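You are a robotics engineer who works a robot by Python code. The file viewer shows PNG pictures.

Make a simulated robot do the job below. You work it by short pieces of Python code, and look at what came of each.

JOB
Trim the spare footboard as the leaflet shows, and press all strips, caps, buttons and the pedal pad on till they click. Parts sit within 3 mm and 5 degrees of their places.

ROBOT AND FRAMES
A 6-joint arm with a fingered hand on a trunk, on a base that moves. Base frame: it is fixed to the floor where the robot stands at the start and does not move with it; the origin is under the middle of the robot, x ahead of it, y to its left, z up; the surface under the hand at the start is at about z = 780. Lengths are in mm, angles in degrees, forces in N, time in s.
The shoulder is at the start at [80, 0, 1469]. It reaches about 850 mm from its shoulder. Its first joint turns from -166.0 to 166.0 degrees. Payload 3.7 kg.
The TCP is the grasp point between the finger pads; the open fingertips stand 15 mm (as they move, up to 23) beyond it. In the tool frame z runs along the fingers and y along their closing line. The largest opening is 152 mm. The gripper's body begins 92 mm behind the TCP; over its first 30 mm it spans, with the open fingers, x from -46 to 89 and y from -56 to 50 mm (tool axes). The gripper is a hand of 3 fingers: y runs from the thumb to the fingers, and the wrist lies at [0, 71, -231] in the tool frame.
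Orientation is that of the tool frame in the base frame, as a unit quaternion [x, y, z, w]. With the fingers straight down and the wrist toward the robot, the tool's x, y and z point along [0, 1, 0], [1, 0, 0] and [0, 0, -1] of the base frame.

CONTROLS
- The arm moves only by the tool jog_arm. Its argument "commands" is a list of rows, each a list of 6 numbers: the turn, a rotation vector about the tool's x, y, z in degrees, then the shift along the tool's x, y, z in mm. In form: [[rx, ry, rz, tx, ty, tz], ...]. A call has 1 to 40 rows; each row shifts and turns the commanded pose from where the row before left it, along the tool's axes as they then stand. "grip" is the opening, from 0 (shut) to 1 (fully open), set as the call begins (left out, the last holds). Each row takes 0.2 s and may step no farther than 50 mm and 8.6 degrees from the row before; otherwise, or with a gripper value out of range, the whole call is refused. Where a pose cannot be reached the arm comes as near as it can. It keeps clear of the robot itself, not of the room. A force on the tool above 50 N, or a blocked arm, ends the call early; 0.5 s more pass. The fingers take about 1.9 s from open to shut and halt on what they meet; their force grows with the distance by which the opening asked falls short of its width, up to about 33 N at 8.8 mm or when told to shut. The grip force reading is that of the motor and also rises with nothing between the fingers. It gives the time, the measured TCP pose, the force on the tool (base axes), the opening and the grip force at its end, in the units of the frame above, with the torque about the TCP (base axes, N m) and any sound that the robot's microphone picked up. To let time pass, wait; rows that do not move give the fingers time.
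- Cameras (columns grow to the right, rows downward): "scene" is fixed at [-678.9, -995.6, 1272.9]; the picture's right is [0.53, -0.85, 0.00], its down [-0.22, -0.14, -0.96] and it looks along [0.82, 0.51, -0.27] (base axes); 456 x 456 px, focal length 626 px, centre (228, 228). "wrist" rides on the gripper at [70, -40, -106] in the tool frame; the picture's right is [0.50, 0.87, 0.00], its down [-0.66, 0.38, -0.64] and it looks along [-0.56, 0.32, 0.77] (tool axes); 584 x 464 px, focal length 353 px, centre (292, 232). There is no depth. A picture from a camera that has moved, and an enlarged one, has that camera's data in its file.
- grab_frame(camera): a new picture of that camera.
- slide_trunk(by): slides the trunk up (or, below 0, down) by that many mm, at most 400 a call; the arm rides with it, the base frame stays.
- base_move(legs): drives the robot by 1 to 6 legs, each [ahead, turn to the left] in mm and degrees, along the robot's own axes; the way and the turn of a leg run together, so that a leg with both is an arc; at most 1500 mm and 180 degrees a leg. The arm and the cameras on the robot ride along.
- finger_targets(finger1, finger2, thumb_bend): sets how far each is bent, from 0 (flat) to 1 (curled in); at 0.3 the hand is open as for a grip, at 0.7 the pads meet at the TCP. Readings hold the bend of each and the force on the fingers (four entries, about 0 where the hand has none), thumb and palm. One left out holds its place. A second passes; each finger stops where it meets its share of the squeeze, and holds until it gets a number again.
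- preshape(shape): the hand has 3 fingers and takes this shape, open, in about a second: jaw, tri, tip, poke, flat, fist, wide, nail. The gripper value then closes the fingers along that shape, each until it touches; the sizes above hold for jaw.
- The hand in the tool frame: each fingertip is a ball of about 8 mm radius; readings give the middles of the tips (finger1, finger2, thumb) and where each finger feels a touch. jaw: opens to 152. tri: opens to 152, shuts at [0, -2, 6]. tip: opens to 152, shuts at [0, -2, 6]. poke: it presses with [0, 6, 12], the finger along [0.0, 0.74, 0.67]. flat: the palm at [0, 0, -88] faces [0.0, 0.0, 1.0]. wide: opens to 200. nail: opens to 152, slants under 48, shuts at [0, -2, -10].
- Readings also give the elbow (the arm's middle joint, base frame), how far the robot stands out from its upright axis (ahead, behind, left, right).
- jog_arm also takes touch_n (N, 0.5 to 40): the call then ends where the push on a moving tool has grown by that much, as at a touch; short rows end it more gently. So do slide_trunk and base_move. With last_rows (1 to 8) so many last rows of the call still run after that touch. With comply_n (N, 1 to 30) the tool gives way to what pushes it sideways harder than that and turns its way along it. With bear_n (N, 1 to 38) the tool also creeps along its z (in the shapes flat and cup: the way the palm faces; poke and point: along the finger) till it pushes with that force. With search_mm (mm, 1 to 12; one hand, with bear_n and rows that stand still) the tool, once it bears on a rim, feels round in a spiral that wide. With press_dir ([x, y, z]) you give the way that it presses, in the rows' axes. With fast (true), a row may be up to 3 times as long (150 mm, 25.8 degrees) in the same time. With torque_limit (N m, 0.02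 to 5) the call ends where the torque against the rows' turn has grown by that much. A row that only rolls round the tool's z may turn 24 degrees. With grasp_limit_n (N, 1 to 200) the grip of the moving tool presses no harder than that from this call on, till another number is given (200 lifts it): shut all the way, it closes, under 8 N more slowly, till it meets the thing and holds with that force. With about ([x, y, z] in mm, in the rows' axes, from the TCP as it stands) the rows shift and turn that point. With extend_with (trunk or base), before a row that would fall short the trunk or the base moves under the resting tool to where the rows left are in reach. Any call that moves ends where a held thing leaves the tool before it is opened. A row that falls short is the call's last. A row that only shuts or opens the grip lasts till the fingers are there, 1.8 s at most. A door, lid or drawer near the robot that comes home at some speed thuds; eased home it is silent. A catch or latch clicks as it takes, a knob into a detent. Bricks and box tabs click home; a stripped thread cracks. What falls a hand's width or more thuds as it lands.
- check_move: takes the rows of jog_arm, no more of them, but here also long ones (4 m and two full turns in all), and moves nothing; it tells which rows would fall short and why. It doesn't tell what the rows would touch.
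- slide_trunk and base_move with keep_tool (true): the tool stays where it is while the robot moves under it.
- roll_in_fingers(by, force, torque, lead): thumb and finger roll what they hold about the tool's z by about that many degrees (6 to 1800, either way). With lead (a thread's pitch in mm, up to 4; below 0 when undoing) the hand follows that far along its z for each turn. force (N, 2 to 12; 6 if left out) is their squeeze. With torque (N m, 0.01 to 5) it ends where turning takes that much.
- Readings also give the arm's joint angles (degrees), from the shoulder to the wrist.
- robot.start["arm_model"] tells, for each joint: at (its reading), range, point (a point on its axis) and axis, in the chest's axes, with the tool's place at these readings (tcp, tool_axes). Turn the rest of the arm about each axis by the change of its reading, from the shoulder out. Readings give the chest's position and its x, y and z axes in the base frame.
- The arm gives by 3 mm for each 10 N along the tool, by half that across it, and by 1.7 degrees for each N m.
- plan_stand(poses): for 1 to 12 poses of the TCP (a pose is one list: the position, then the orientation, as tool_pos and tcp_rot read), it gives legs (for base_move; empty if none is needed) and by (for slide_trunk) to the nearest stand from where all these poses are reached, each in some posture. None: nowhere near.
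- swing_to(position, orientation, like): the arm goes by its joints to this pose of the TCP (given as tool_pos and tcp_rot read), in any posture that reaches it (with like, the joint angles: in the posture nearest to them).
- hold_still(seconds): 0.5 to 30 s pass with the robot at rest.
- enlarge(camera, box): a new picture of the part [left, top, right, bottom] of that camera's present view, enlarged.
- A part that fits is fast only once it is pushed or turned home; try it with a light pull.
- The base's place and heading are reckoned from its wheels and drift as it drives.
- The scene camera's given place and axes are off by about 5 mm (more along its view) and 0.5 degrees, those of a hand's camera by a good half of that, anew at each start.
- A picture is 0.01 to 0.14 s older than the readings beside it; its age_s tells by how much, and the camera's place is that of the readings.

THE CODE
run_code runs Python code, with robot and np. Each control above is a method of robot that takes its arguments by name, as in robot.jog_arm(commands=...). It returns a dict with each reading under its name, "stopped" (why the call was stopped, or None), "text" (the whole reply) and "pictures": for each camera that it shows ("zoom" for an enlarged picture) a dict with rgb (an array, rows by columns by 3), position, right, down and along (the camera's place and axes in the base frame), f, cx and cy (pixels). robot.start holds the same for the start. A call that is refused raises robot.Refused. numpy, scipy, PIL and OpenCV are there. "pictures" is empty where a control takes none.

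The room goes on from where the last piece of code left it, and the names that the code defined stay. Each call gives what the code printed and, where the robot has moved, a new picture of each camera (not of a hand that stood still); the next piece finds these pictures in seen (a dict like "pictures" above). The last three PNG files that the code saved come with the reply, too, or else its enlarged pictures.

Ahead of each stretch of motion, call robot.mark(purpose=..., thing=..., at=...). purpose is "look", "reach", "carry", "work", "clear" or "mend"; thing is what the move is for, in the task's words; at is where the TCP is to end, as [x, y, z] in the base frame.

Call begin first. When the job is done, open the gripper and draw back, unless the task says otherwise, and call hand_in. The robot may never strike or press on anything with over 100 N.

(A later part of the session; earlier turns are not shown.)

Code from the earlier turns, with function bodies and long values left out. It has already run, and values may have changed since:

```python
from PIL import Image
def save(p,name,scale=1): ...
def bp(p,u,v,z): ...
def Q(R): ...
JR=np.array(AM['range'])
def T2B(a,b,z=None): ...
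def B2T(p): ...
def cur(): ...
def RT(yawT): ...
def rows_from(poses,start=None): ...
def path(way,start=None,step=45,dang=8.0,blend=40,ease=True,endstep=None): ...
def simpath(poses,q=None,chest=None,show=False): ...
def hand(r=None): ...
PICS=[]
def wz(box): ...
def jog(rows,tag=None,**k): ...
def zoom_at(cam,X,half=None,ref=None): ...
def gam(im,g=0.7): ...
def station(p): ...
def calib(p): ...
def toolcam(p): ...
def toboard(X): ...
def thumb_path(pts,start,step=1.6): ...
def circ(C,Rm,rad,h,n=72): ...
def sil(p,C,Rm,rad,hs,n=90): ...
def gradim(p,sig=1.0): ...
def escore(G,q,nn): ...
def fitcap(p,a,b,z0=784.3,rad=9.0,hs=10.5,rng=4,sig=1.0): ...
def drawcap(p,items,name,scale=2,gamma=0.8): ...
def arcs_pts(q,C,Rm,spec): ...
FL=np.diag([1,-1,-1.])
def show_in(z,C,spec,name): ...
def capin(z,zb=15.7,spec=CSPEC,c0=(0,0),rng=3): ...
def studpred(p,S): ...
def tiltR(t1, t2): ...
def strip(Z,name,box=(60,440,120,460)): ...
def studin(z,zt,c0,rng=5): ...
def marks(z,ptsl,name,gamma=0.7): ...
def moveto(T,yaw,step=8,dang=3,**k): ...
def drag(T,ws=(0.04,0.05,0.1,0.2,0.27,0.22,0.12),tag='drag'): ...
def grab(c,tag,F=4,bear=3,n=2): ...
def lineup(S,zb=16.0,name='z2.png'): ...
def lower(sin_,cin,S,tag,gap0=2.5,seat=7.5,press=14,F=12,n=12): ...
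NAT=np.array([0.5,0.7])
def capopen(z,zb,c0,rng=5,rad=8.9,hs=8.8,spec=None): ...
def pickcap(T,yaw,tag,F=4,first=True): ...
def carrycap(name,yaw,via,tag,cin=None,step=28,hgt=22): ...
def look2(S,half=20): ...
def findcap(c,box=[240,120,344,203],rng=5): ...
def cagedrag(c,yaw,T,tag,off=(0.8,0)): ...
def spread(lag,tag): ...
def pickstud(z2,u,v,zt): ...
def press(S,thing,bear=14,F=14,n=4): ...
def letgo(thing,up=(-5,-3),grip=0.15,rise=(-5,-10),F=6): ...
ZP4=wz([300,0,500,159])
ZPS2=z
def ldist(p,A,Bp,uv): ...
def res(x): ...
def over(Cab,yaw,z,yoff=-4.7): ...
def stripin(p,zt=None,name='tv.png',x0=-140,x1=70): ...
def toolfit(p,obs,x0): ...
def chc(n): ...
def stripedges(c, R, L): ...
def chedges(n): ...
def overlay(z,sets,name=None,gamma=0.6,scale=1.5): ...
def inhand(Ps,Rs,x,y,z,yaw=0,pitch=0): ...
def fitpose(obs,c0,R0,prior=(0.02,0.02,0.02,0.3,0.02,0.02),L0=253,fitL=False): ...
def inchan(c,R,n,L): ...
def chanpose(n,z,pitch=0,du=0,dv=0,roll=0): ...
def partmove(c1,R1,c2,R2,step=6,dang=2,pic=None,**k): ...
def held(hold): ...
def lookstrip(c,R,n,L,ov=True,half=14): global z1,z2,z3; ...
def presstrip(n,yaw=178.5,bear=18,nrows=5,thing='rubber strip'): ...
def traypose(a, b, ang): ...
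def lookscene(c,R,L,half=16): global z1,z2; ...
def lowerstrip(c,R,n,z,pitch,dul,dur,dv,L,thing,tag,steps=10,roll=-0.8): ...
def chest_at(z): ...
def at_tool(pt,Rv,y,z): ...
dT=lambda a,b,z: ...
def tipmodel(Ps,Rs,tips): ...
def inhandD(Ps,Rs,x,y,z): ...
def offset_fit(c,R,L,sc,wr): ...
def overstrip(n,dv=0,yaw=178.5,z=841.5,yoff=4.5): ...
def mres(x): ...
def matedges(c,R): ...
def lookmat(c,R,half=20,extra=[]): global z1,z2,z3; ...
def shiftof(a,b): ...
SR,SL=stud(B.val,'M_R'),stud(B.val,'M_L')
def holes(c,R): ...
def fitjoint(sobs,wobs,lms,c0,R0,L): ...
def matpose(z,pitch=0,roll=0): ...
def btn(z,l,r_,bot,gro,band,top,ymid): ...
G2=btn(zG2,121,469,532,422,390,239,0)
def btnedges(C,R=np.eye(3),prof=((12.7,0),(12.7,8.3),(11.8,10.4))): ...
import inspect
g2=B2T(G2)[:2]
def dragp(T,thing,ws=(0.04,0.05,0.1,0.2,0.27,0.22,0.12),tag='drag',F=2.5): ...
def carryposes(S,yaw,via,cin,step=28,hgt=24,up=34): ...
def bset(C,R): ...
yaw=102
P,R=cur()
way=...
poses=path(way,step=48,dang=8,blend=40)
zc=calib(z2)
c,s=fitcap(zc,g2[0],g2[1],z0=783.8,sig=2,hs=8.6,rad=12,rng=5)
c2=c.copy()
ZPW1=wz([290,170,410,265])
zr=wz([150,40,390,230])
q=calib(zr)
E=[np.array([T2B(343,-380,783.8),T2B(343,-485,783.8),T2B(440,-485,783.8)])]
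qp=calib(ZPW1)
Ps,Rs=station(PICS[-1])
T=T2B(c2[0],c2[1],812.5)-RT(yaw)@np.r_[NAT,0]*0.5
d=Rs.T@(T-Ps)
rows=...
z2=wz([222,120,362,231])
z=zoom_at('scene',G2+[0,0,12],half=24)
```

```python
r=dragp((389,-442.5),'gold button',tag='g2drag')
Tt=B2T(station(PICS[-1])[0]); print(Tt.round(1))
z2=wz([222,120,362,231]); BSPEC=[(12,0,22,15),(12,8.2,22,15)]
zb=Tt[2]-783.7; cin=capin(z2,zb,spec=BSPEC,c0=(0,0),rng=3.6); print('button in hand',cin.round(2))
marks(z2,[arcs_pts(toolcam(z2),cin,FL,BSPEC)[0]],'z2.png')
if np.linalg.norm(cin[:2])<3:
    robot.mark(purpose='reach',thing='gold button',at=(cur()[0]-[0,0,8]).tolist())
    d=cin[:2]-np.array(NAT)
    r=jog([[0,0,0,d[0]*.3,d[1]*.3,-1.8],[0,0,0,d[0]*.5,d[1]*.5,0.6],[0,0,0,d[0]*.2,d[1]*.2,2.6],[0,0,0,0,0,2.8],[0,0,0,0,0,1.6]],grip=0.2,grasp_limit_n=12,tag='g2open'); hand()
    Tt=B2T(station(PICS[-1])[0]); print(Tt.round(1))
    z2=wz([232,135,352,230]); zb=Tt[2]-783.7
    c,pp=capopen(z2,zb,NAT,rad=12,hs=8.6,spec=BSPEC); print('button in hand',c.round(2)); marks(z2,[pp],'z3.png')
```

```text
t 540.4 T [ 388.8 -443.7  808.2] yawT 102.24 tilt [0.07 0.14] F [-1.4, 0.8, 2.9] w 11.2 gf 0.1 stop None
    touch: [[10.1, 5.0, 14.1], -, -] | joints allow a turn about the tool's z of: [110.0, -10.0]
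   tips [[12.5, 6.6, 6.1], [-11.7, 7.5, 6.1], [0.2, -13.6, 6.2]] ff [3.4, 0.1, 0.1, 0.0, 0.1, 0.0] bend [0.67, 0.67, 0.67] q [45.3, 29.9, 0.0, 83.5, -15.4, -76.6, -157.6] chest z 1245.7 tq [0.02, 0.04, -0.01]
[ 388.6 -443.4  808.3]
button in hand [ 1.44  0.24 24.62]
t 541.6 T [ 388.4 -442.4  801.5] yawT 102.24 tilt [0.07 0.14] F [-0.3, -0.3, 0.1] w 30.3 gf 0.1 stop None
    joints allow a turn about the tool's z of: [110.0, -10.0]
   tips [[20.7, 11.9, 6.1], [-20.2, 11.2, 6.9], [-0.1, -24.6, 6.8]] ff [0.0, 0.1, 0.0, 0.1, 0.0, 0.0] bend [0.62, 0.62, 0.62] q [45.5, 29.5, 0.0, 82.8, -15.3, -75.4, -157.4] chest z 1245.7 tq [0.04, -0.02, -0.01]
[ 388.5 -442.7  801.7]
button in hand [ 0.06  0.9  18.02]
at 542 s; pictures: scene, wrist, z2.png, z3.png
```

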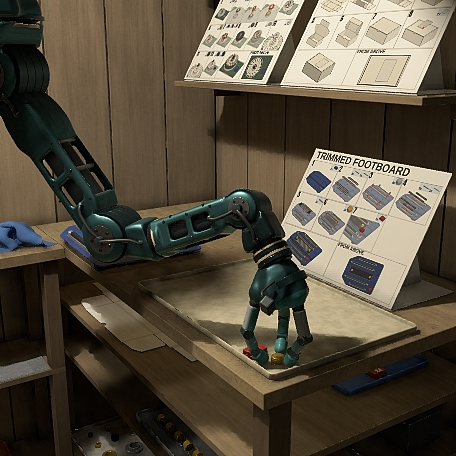

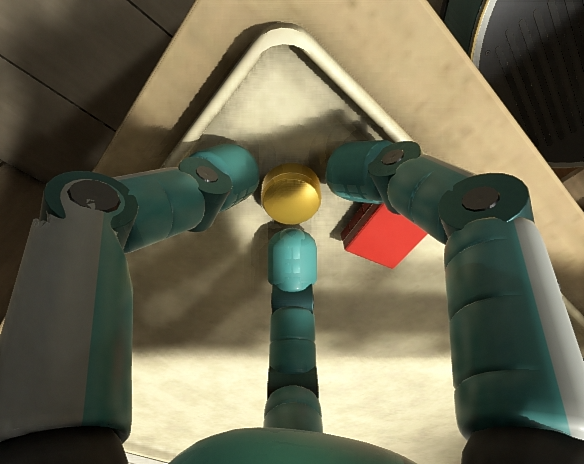

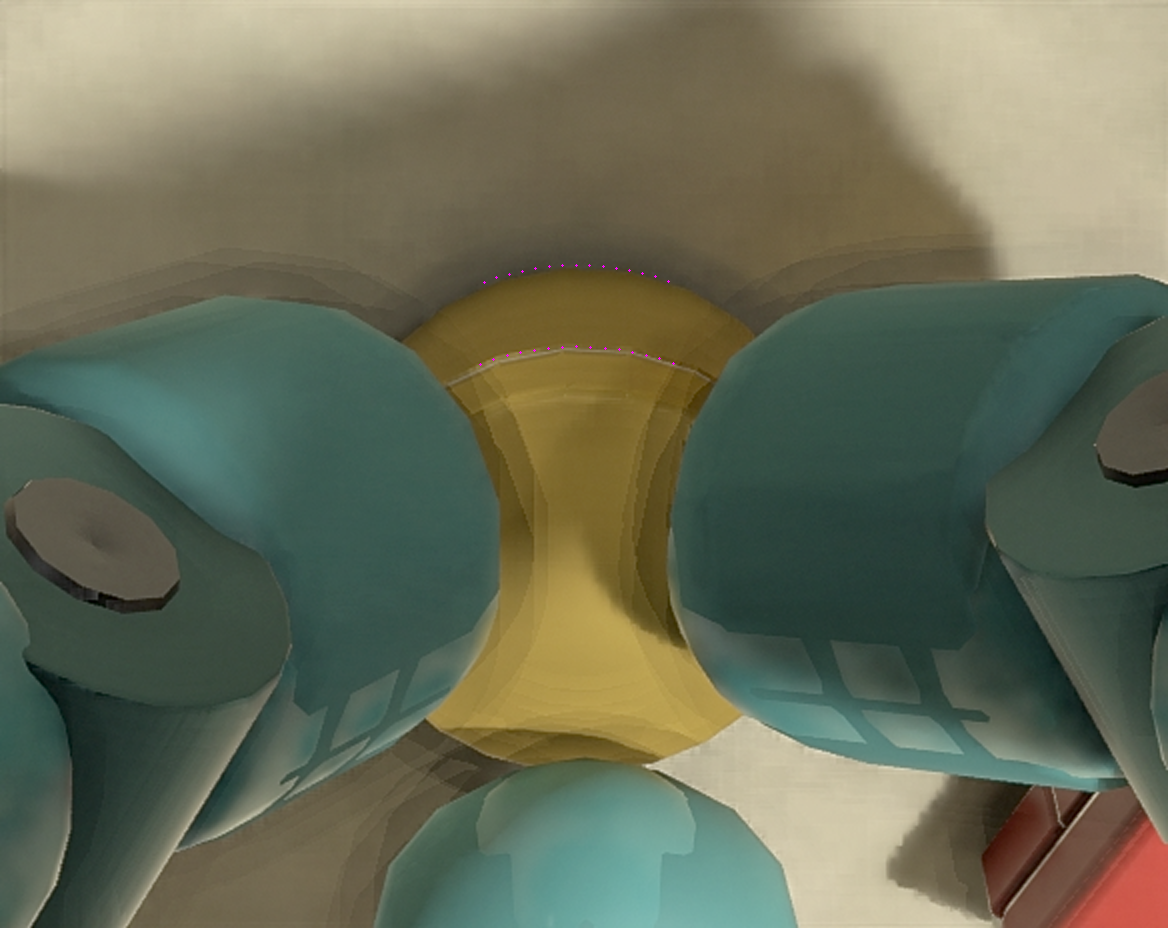

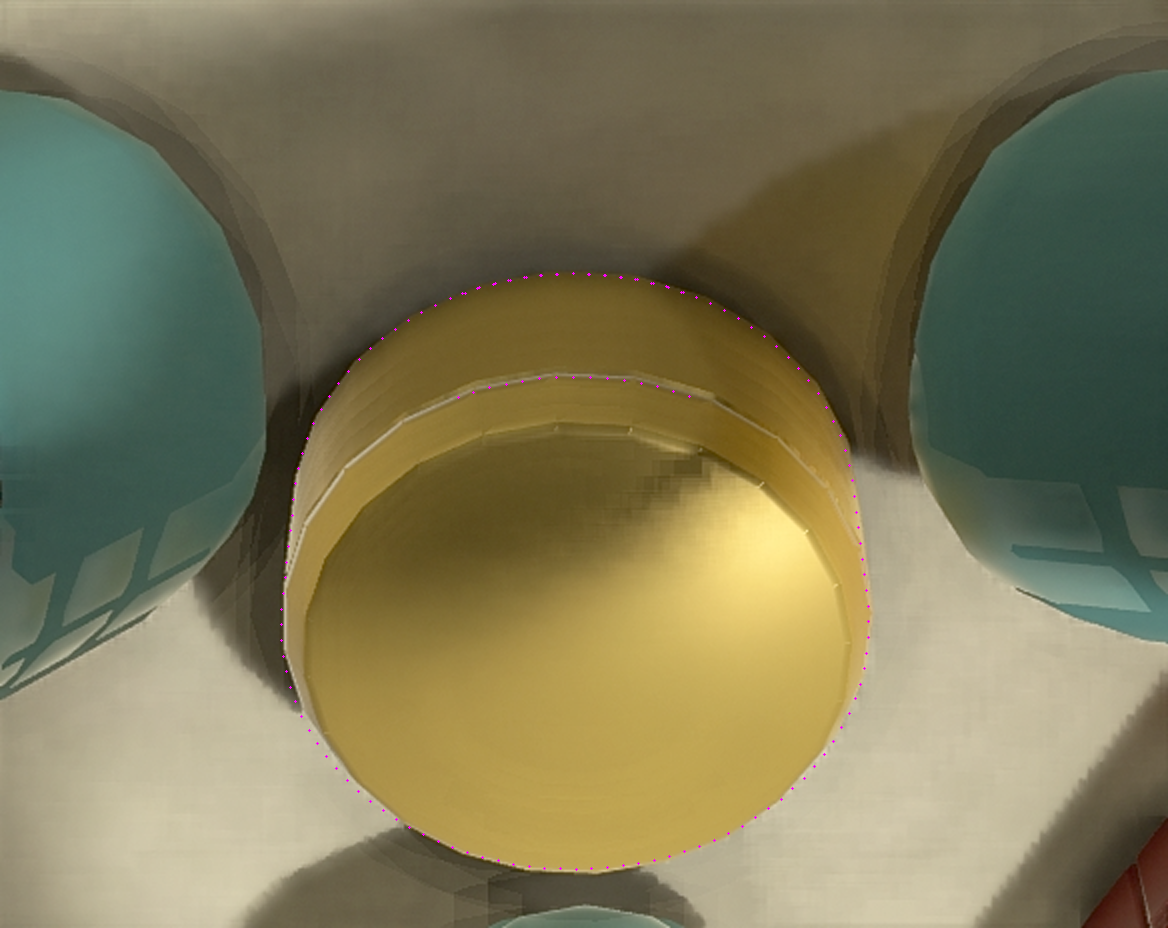

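```python
ZPW2=wz([325,185,445,280])
d=c[:2]-NAT
r=jog([[0,0,0,d[0]*.7,d[1]*.7,0.8],[0,0,0,d[0]*.3,d[1]*.3,0.4]],bear_n=3)
r=jog([[0,0,0,0,0,0]]*2,grip=0.0,grasp_limit_n=4,bear_n=3,tag='g2grip'); hand()
print('tip radii',np.linalg.norm(np.array(r['fingertips'])[:,:2],axis=1).round(1))
Tt=B2T(station(PICS[-1])[0]); print(Tt.round(1))
z2=wz([232,135,352,230]); zb=Tt[2]-783.7
c,pp=capopen(z2,zb,NAT,rad=12.0,hs=8.6,spec=BSPEC); print('button in hand',c.round(2)); marks(z2,[pp],'z2.png')
cin=np.r_[1.3,0.9,15.6]
for y in (165,175,185,195,202):
    P,R=cur(); Rt=RT(y); hov=SR+[0,0,25]-Rt@cin; P1=P+[0,0,14]
    poses=[(P+[0,0,5],R),(P1,R)]+path([(P+[0,0,34],R),(T2B(440,-250,860),RT(118)),(T2B(470,0,876),RT(152)),(T2B(452,150,882),RT(y-8)),(hov,Rt)],start=(P1,R),step=28,dang=5.5,blend=36)
    s=simpath(poses); print(y,len(poses),s,simpath([(SR+[0,0,8],Rt)],q=s['q']))
```

```text
t 542.2 T [ 389.1 -443.5  800.3] yawT 102.24 tilt [0.11 0.04] F [-1.2, 0.4, 4.9] w 30.5 gf 0.1 stop None
    touch: [[19.8, 10.8, 15.7], [-18.6, 10.8, 15.8], -] | joints allow a turn about the tool's z of: [110.0, -10.0]
t 543.2 T [ 389.3 -443.2  800.1] yawT 102.24 tilt [0.11 0.04] F [-0.1, 0.1, 1.3] w 20.3 gf 3.8 stop None
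    mean force: [0.16, 0.65, 2.46] | touch: [[11.7, 5.8, 9.2], [-11.4, 5.8, 7.5], [0.0, -11.8, 6.6]] | joints allow a turn about the tool's z of: [110.0, -10.0]
   tips [[15.1, 8.8, 6.7], [-15.5, 9.0, 5.7], [0.1, -18.0, 5.5]] ff [4.5, 3.8, 0.0, 0.0, 2.9, 0.0] bend [0.65, 0.65, 0.64] q [45.4, 29.4, 0.0, 82.5, -15.4, -75.1, -157.2] chest z 1245.7 tq [0.02, 0.01, -0.04]
tip radii [17.5 17.9 18. ]
[ 389.3 -443.5  800.1]
button in hand [ 0.62  1.06 16.37]
165 28 {'err': np.float64(0.0), 'elbow_z': 920, 'j6': -111, 'j7': 160, 'q': array([ -51.23,   20.72,    0.  ,  117.03,  -35.26, -109.61, -142.87])} {'err': np.float64(0.0), 'elbow_z': 930, 'j6': -104, 'j7': 139, 'q': array([ -51.23,   17.16,    0.  ,  114.16,  -34.15, -104.33, -139.04])}
175 28 {'err': np.float64(0.0), 'elbow_z': 920, 'j6': -108, 'j7': 160, 'q': array([ -50.03,   19.45,    0.  ,  119.26,  -29.13, -106.44, -150.03])} {'err': np.float64(0.0), 'elbow_z': 927, 'j6': -101, 'j7': 147, 'q': array([ -49.99,   15.79,    0.  ,  116.35,  -28.34, -100.67, -146.82])}
185 28 {'err': np.float64(0.0), 'elbow_z': 920, 'j6': -107, 'j7': 160, 'q': array([ -48.51,   18.39,    0.  ,  121.08,  -22.34, -103.86, -157.42])} {'err': np.float64(0.0), 'elbow_z': 924, 'j6': -98, 'j7': 155, 'q': array([ -48.42,   14.66,    0.  ,  118.12,  -21.81,  -97.63, -154.93])}
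195 29 {'err': np.float64(0.0), 'elbow_z': 920, 'j6': -106, 'j7': 166, 'q': array([ -46.71,   17.59,    0.  ,  122.44,  -15.02, -101.95, -165.01])} {'err': np.float64(0.0), 'elbow_z': 923, 'j6': -95, 'j7': 163, 'q': array([ -46.56,   13.82,    0.  ,  119.42,  -14.67,  -95.36, -163.35])}
202 31 {'err': np.float64(0.0), 'elbow_z': 920, 'j6': -106, 'j7': 171, 'q': array([ -45.32,   17.21,    0.  ,  123.09,   -9.66, -101.06, -170.43])} {'err': np.float64(0.0), 'elbow_z': 922, 'j6': -94, 'j7': 169, 'q': array([ -45.14,   13.43,    0.  ,  120.03,   -9.39,  -94.29, -169.41])}
at 543 s; pictures: scene, wrist, z2.png
```

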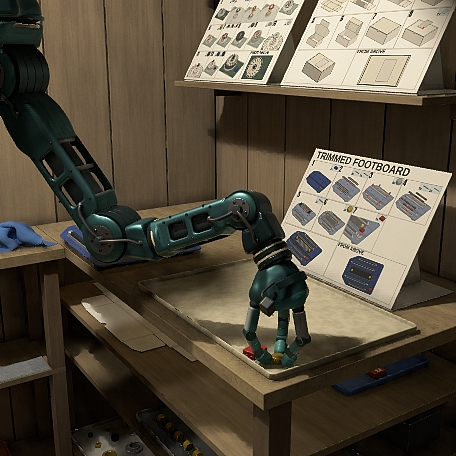

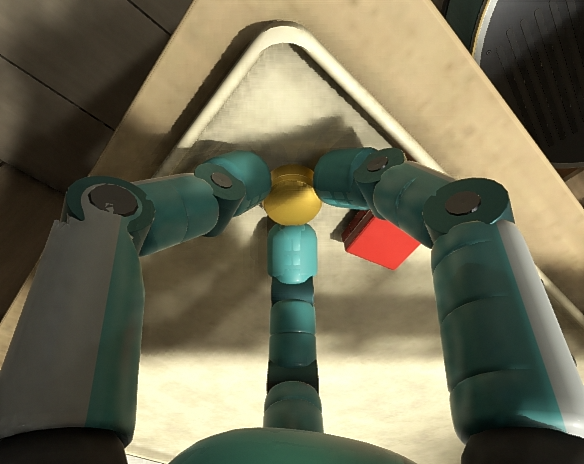

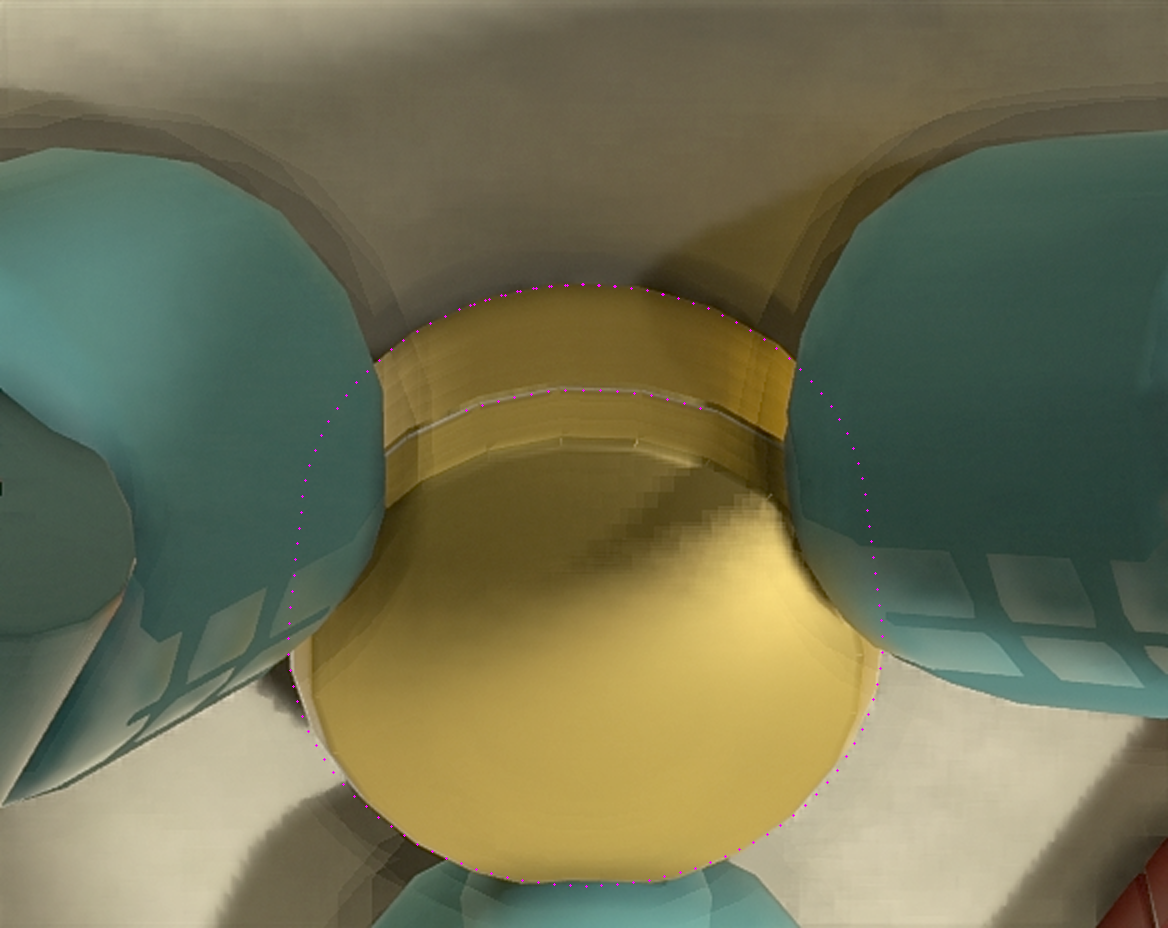

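```python
print(JR[6])
yaw=193; cin=np.r_[1.0,0.9,15.8]
P,R=cur(); Rt=RT(yaw); hov=SR+[0,0,25]-Rt@cin; P1=P+[0,0,14]
poses=[(P+[0,0,5],R),(P1,R)]+path([(P+[0,0,34],R),(T2B(430,-250,860),RT(120)),(T2B(455,0,876),RT(158)),(T2B(446,150,882),RT(yaw-9)),(hov,Rt)],start=(P1,R),step=28,dang=5.5,blend=36)
s=simpath(poses); print(len(poses),s); assert s['err']<1
robot.mark(purpose='carry',thing='gold button',at=(SR+[0,0,8]).tolist())
r=jog(rows_from(poses),tag='g2overSR'); hand()
z2,sin_,cin=lineup(SR,zb=15.8)
zs=zoom_at('scene',SR+[0,0,15],half=18)
Ps,Rs=station(PICS[-1]); C,Rm=inhand(Ps,Rs,*cin)
overlay(zs,[(bset(C,Rm),(255,0,255)),(btnedges(SR-[0,0,8.1],prof=((2.5,0),(2.5,6.7),(1.4,8.1))),(0,255,0))],'z1.png',scale=2);
```

```text
[-172.  172.]
28 {'err': np.float64(0.0), 'elbow_z': 916, 'j6': -107, 'j7': 164, 'q': array([ -47.04,   17.73,    0.  ,  122.26,  -16.5 , -102.31, -163.52])}
t 549.3 T [439.2 212.7 879.5] yawT 193.02 tilt [0.1  0.21] F [0.0, -0.9, 0.0] w 22.1 gf 3.9 stop None
    touch: [[10.0, 6.2, 7.3], [-9.8, 6.8, 7.9], [-1.2, -12.2, 6.5]] | joints allow a turn about the tool's z of: [40.0, -10.0]
   tips [[15.1, 8.8, 6.7], [-15.5, 9.0, 5.7], [0.1, -18.0, 5.5]] ff [3.0, 2.9, 0.0, 0.1, 3.0, 0.0] bend [0.65, 0.65, 0.64] q [-46.2, 17.9, 0.0, 122.2, -15.8, -102.3, -164.0] chest z 1245.7 tq [0.05, 0.0, 0.02]
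stud [ 0.96  2.92 42.08] pred [ 0.46  3.97 42.08] cap [ 0.82  0.82 15.8 ]
at 549 s; pictures: scene, wrist, z2.png, z1.png
```

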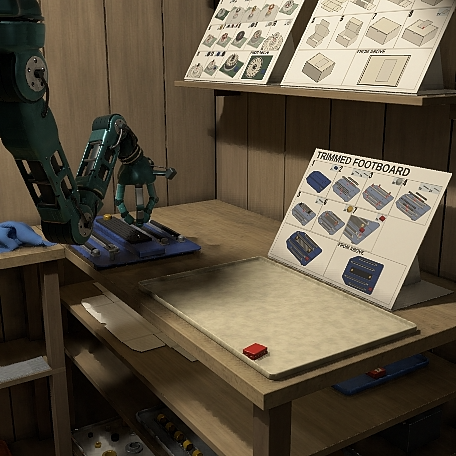

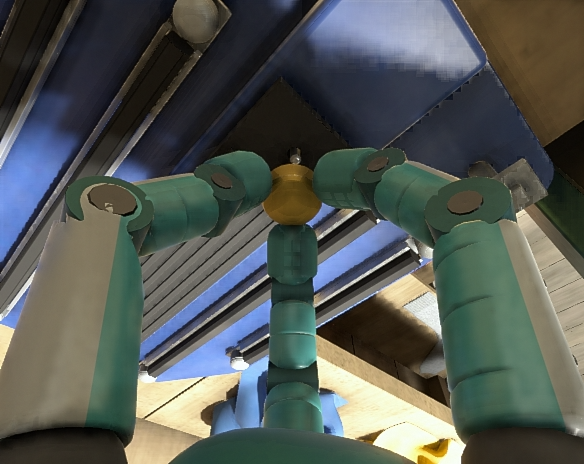

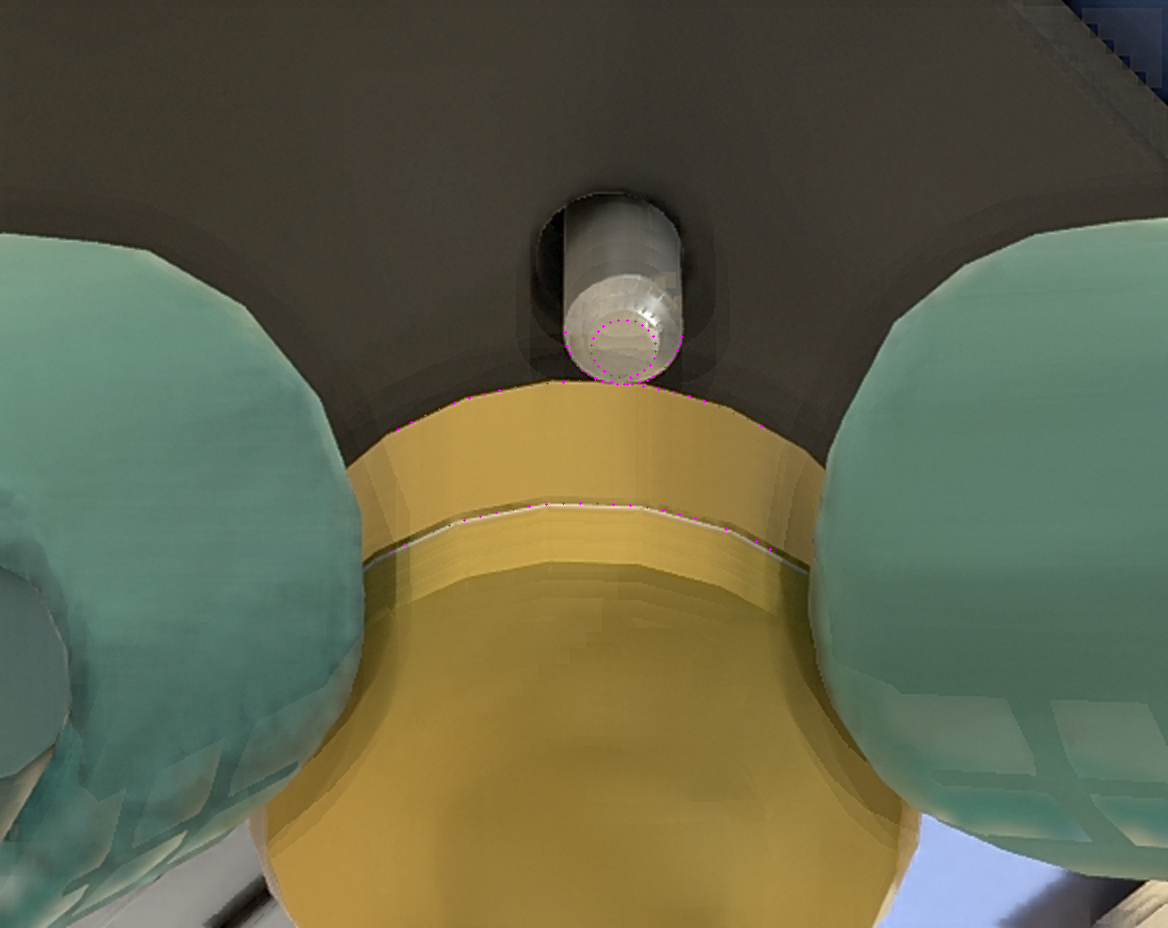

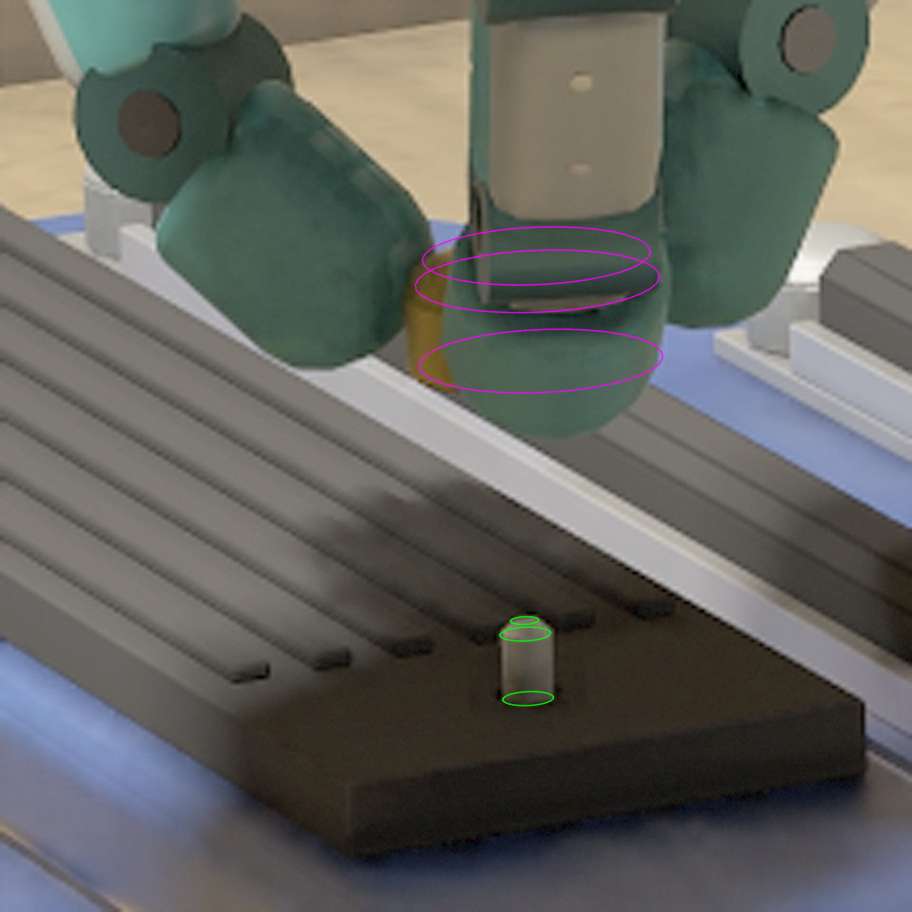

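```python
ZP5=wz([460,140,570,227])
gap=lower(sin_,cin,SR,'g2low',gap0=2.5,seat=8.1,n=12)
zw,zs=look2(SR-[0,0,2],half=18)
overlay(zs,[(btnedges(SR-[0,0,8.1],prof=((12,0),(12,8.2))),(0,255,0))],'z1.png',scale=2);
```

```text
t 550.6 T [436.8 210.  855.3] yawT 192.85 tilt [-0.1   0.31] F [0.6, 0.0, -0.7] w 22.1 gf 3.9 stop None
    touch: [[9.7, 5.8, 7.1], [-10.8, 6.7, 7.7], [-1.1, -12.0, 7.3]] | joints allow a turn about the tool's z of: [50.0, -10.0]
t 553.2 T [438.2 211.4 845.4] yawT 192.85 tilt [-0.1   0.31] F [0.2, -0.1, 0.0] w 21.7 gf 4.1 stop stopped in row 11: the force on the tool changed by as much as was asked; the commanded pose now lies on the row's line, as far along as the tool got
    touch: [[10.5, 5.9, 7.7], [-10.9, 6.1, 7.8], [-1.1, -11.1, 7.3]] | joints allow a turn about the tool's z of: [50.0, -10.0] | heard: snap | stopped in row 11: the force on the tool changed by as much as was asked; the commanded pose now lies on the row's line, as far along as the tool got
bottom above seat 0.9
   tips [[15.1, 8.8, 6.7], [-15.5, 9.0, 5.7], [0.1, -18.0, 5.5]] ff [2.5, 2.8, 0.1, 0.0, 3.2, 0.0] bend [0.65, 0.65, 0.64] q [-46.2, 14.0, 0.0, 119.4, -15.6, -95.8, -162.0] chest z 1245.7 tq [0.03, 0.0, 0.0]
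at 553 s; pictures: scene, wrist, z2.png, z1.png
```

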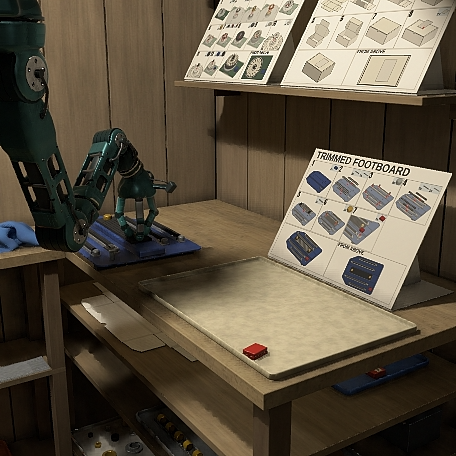

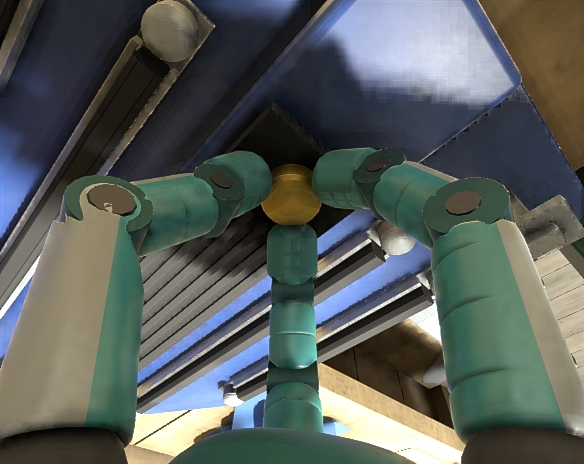

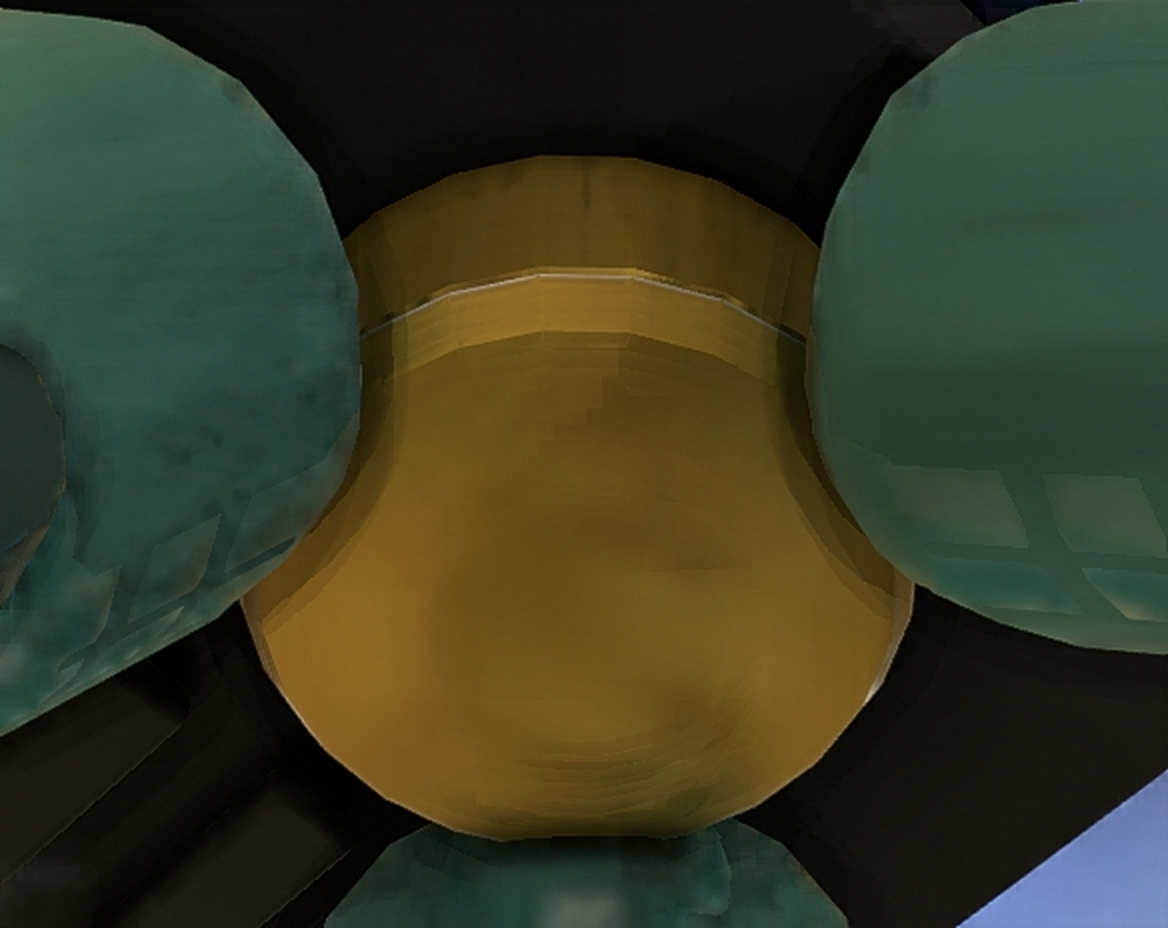

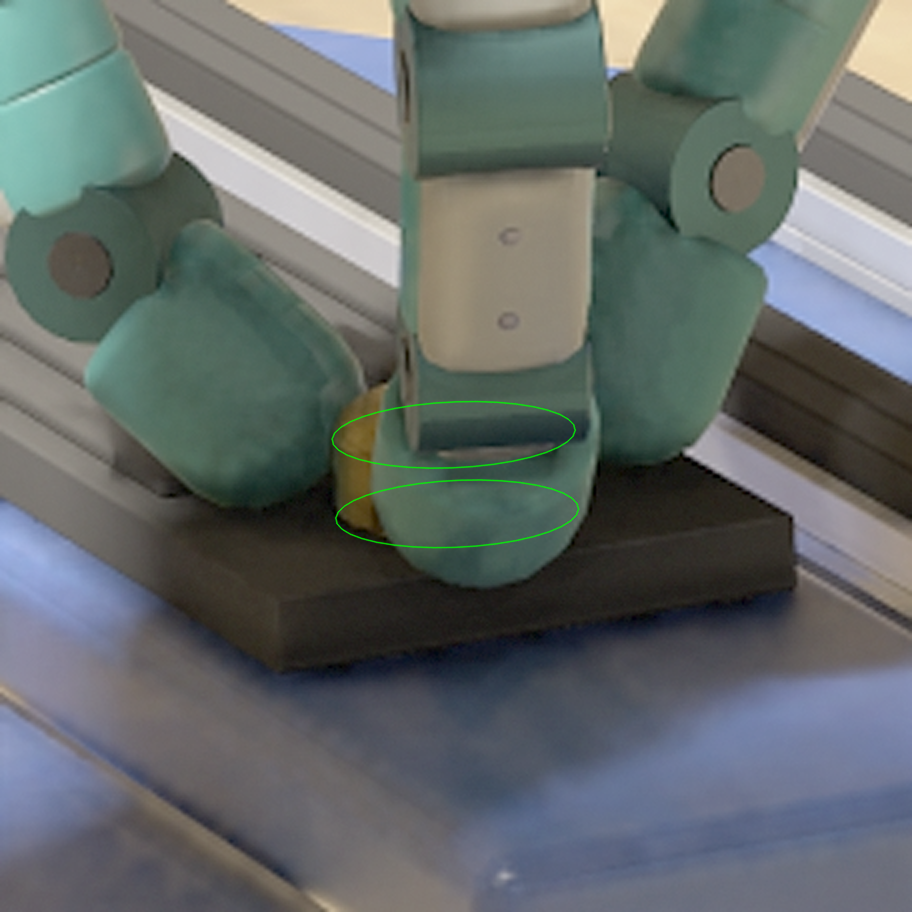

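```python
ZP6=wz([490,170,584,245])
robot.mark(purpose='work',thing='gold button (press home, light pull to check)',at=(cur()[0]+[0,0,1]).tolist())
r=jog([[0,0,0,0,0,0]]*3,grasp_limit_n=8,bear_n=9,tag='g2press'); hand()
print(B2T(station(PICS[-1])[0]).round(1))
r=jog([[0,0,0,0,0,-4.5],[0,0,0,0,0,-3],[0,0,0,0,0,-1.5],[0,0,0,0,0,0],[0,0,0,0,0,0]],tag='g2pull'); hand()
print(B2T(station(PICS[-1])[0]).round(1))
zw,zs=look2(SR-[0,0,2],half=18)
overlay(zs,[(btnedges(SR-[0,0,8.1],prof=((12,0),(12,8.2))),(0,255,0))],'z1.png',scale=2);
```

```text
t 554.3 T [436.9 211.9 845.9] yawT 192.85 tilt [0.31 0.36] F [-1.5, 1.3, 9.1] w 21.9 gf 8.2 stop None
    mean force: [0.06, 0.14, 6.73] | touch: [[11.3, 7.4, 8.8], [-10.7, 7.2, 6.7], [-1.0, -11.9, 5.7]] | joints allow a turn about the tool's z of: [50.0, -10.0]
   tips [[14.7, 9.0, 4.6], [-14.7, 8.8, 4.1], [-0.1, -17.8, 4.8]] ff [10.6, 8.3, 0.1, 0.1, 7.9, 0.1] bend [0.66, 0.65, 0.64] q [-46.3, 13.8, 0.0, 119.1, -15.6, -95.2, -161.8] chest z 1244.3 tq [-0.03, 0.03, -0.02]
[437.  211.5 845.6]
t 555.8 T [436.2 212.1 849. ] yawT 192.85 tilt [0.15 0.31] F [0.0, 0.3, 3.4] w 21.2 gf 4.5 stop None
    mean force: [0.08, 0.21, 0.23] | touch: [[9.0, 5.2, 10.1], [-9.7, 6.3, 10.6], [0.0, -11.2, 9.8]] | joints allow a turn about the tool's z of: [50.0, -10.0]
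   tips [[13.6, 8.0, 4.7], [-14.2, 8.1, 5.2], [0.1, -15.3, 4.7]] ff [2.0, 2.2, 0.0, 0.0, 2.4, 0.0] bend [0.67, 0.67, 0.65] q [-46.2, 14.4, 0.0, 119.9, -15.6, -96.4, -162.2] chest z 1246.0 tq [0.01, -0.02, 0.0]
[436.6 212.1 849.8]
at 556 s; pictures: scene, wrist, z2.png, z1.png
```

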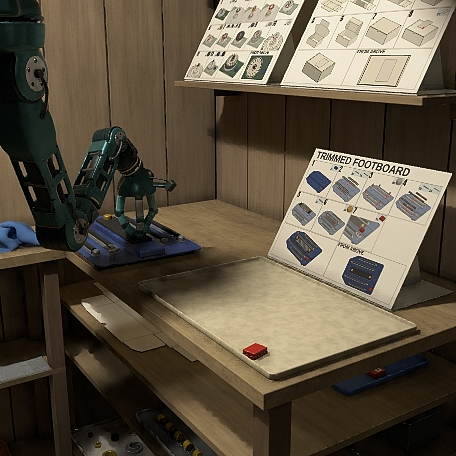

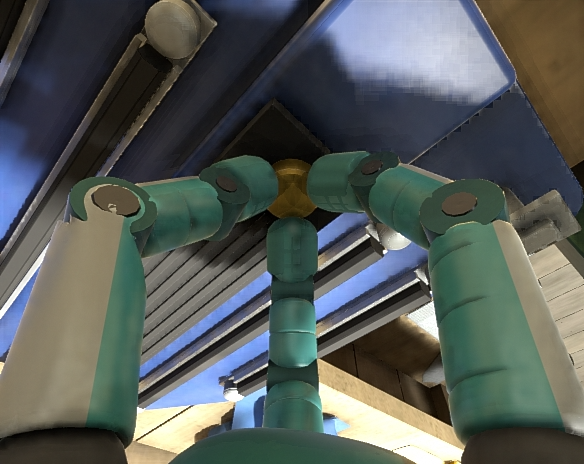

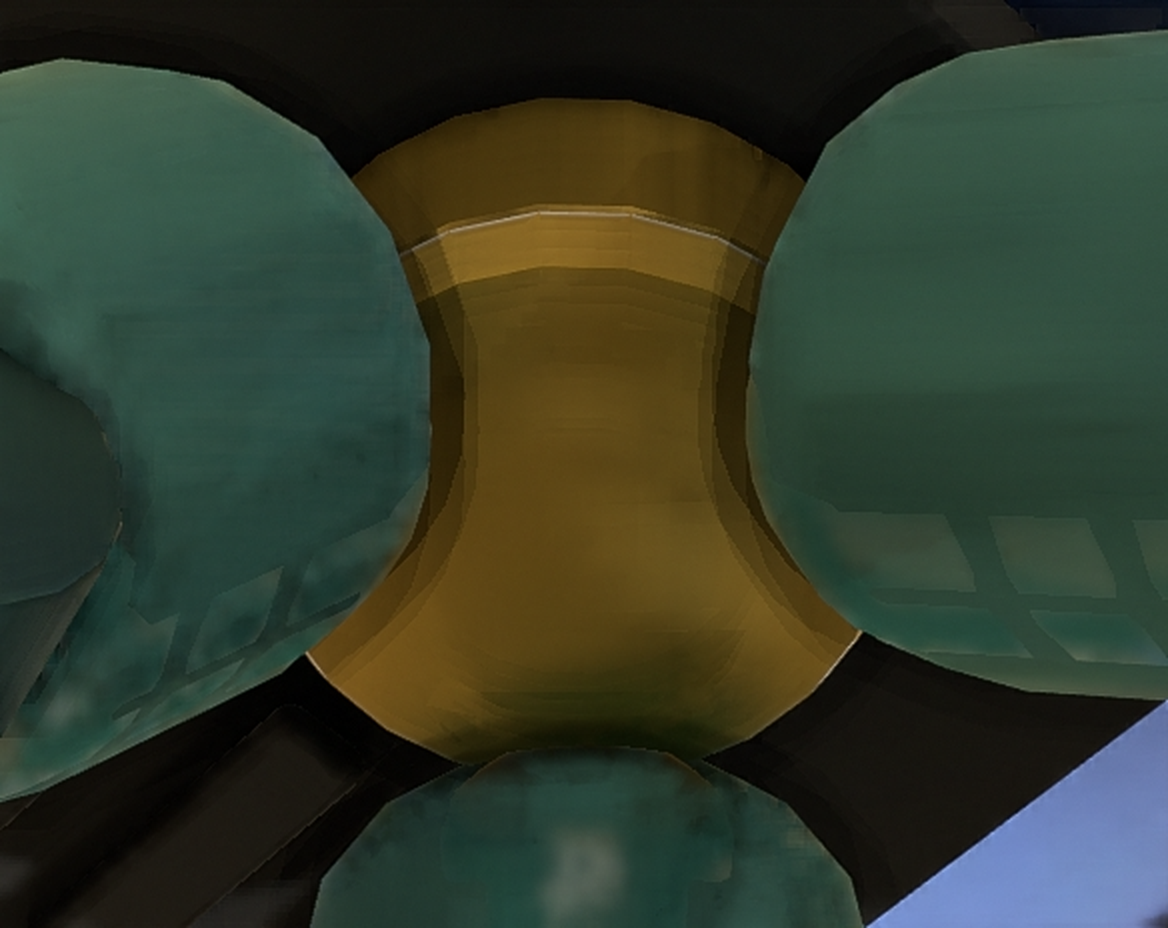

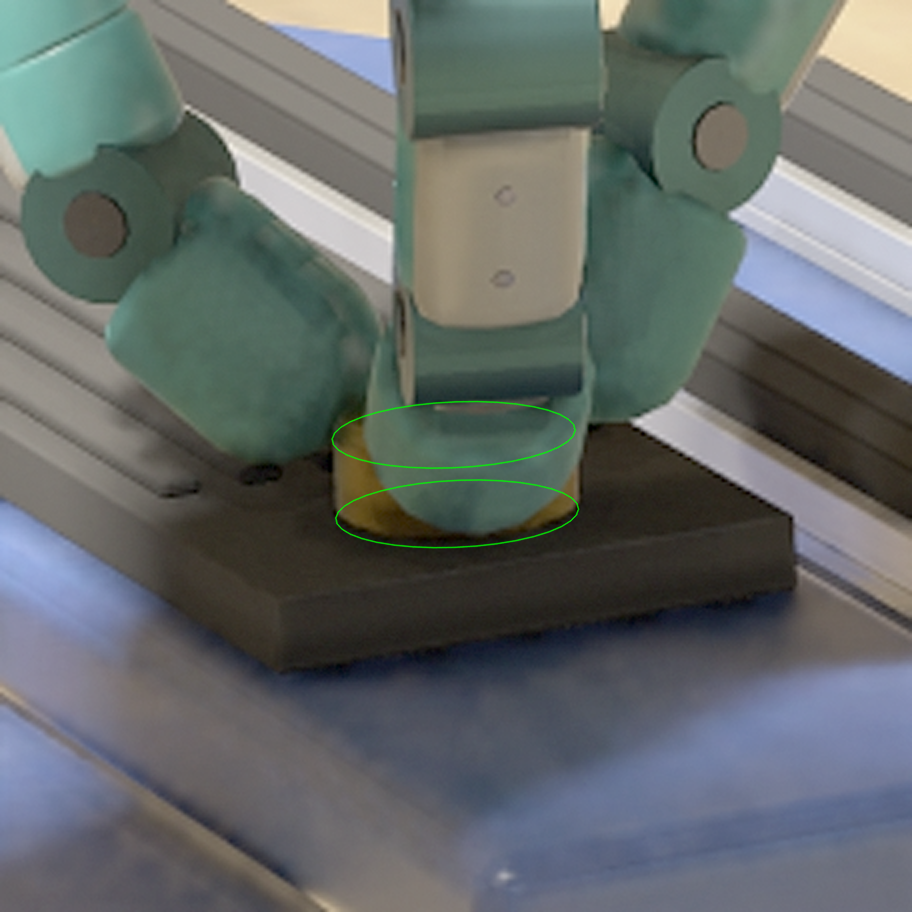

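```python
ZPS3=zoom_at('scene',T2B(341,156,830),half=14)
def g(z,name,gm=0.6,sc=2): 
    im=gam(z['rgb'].astype(np.uint8),gm); Image.fromarray(im).resize((int(im.shape[1]*sc),int(im.shape[0]*sc)),Image.LANCZOS).save(name)
for n in ('ZP1','ZP2','ZP3','ZP4','ZP5','ZP6','ZPS','ZPS2','ZPS3'):
    z=globals()[n]; print(n,B2T(np.array(z['position'])).round(0),round(z['f']),z['rgb'].shape)
g(ZPS2,'z1.png'); g(ZP5,'z2.png'); g(ZP4,'z3.png')
```

```text
ZP1 [318. 127. 962.] 1474 (464, 584, 3)
ZP2 [319. 124. 930.] 1031 (464, 584, 3)
ZP3 [364. 126. 966.] 1146 (464, 584, 3)
ZP4 [367. 125. 929.] 1031 (464, 584, 3)
ZP5 [494. 154. 986.] 1875 (464, 584, 3)
ZP6 [491. 153. 953.] 2185 (464, 584, 3)
ZPS [ -209. -1187.  1273.] 7141 (456, 456, 3)
ZPS2 [ -209. -1187.  1273.] 7141 (456, 456, 3)
ZPS3 [ -209. -1187.  1273.] 10023 (456, 456, 3)
at 556 s; pictures: z1.png, z2.png, z3.png
```

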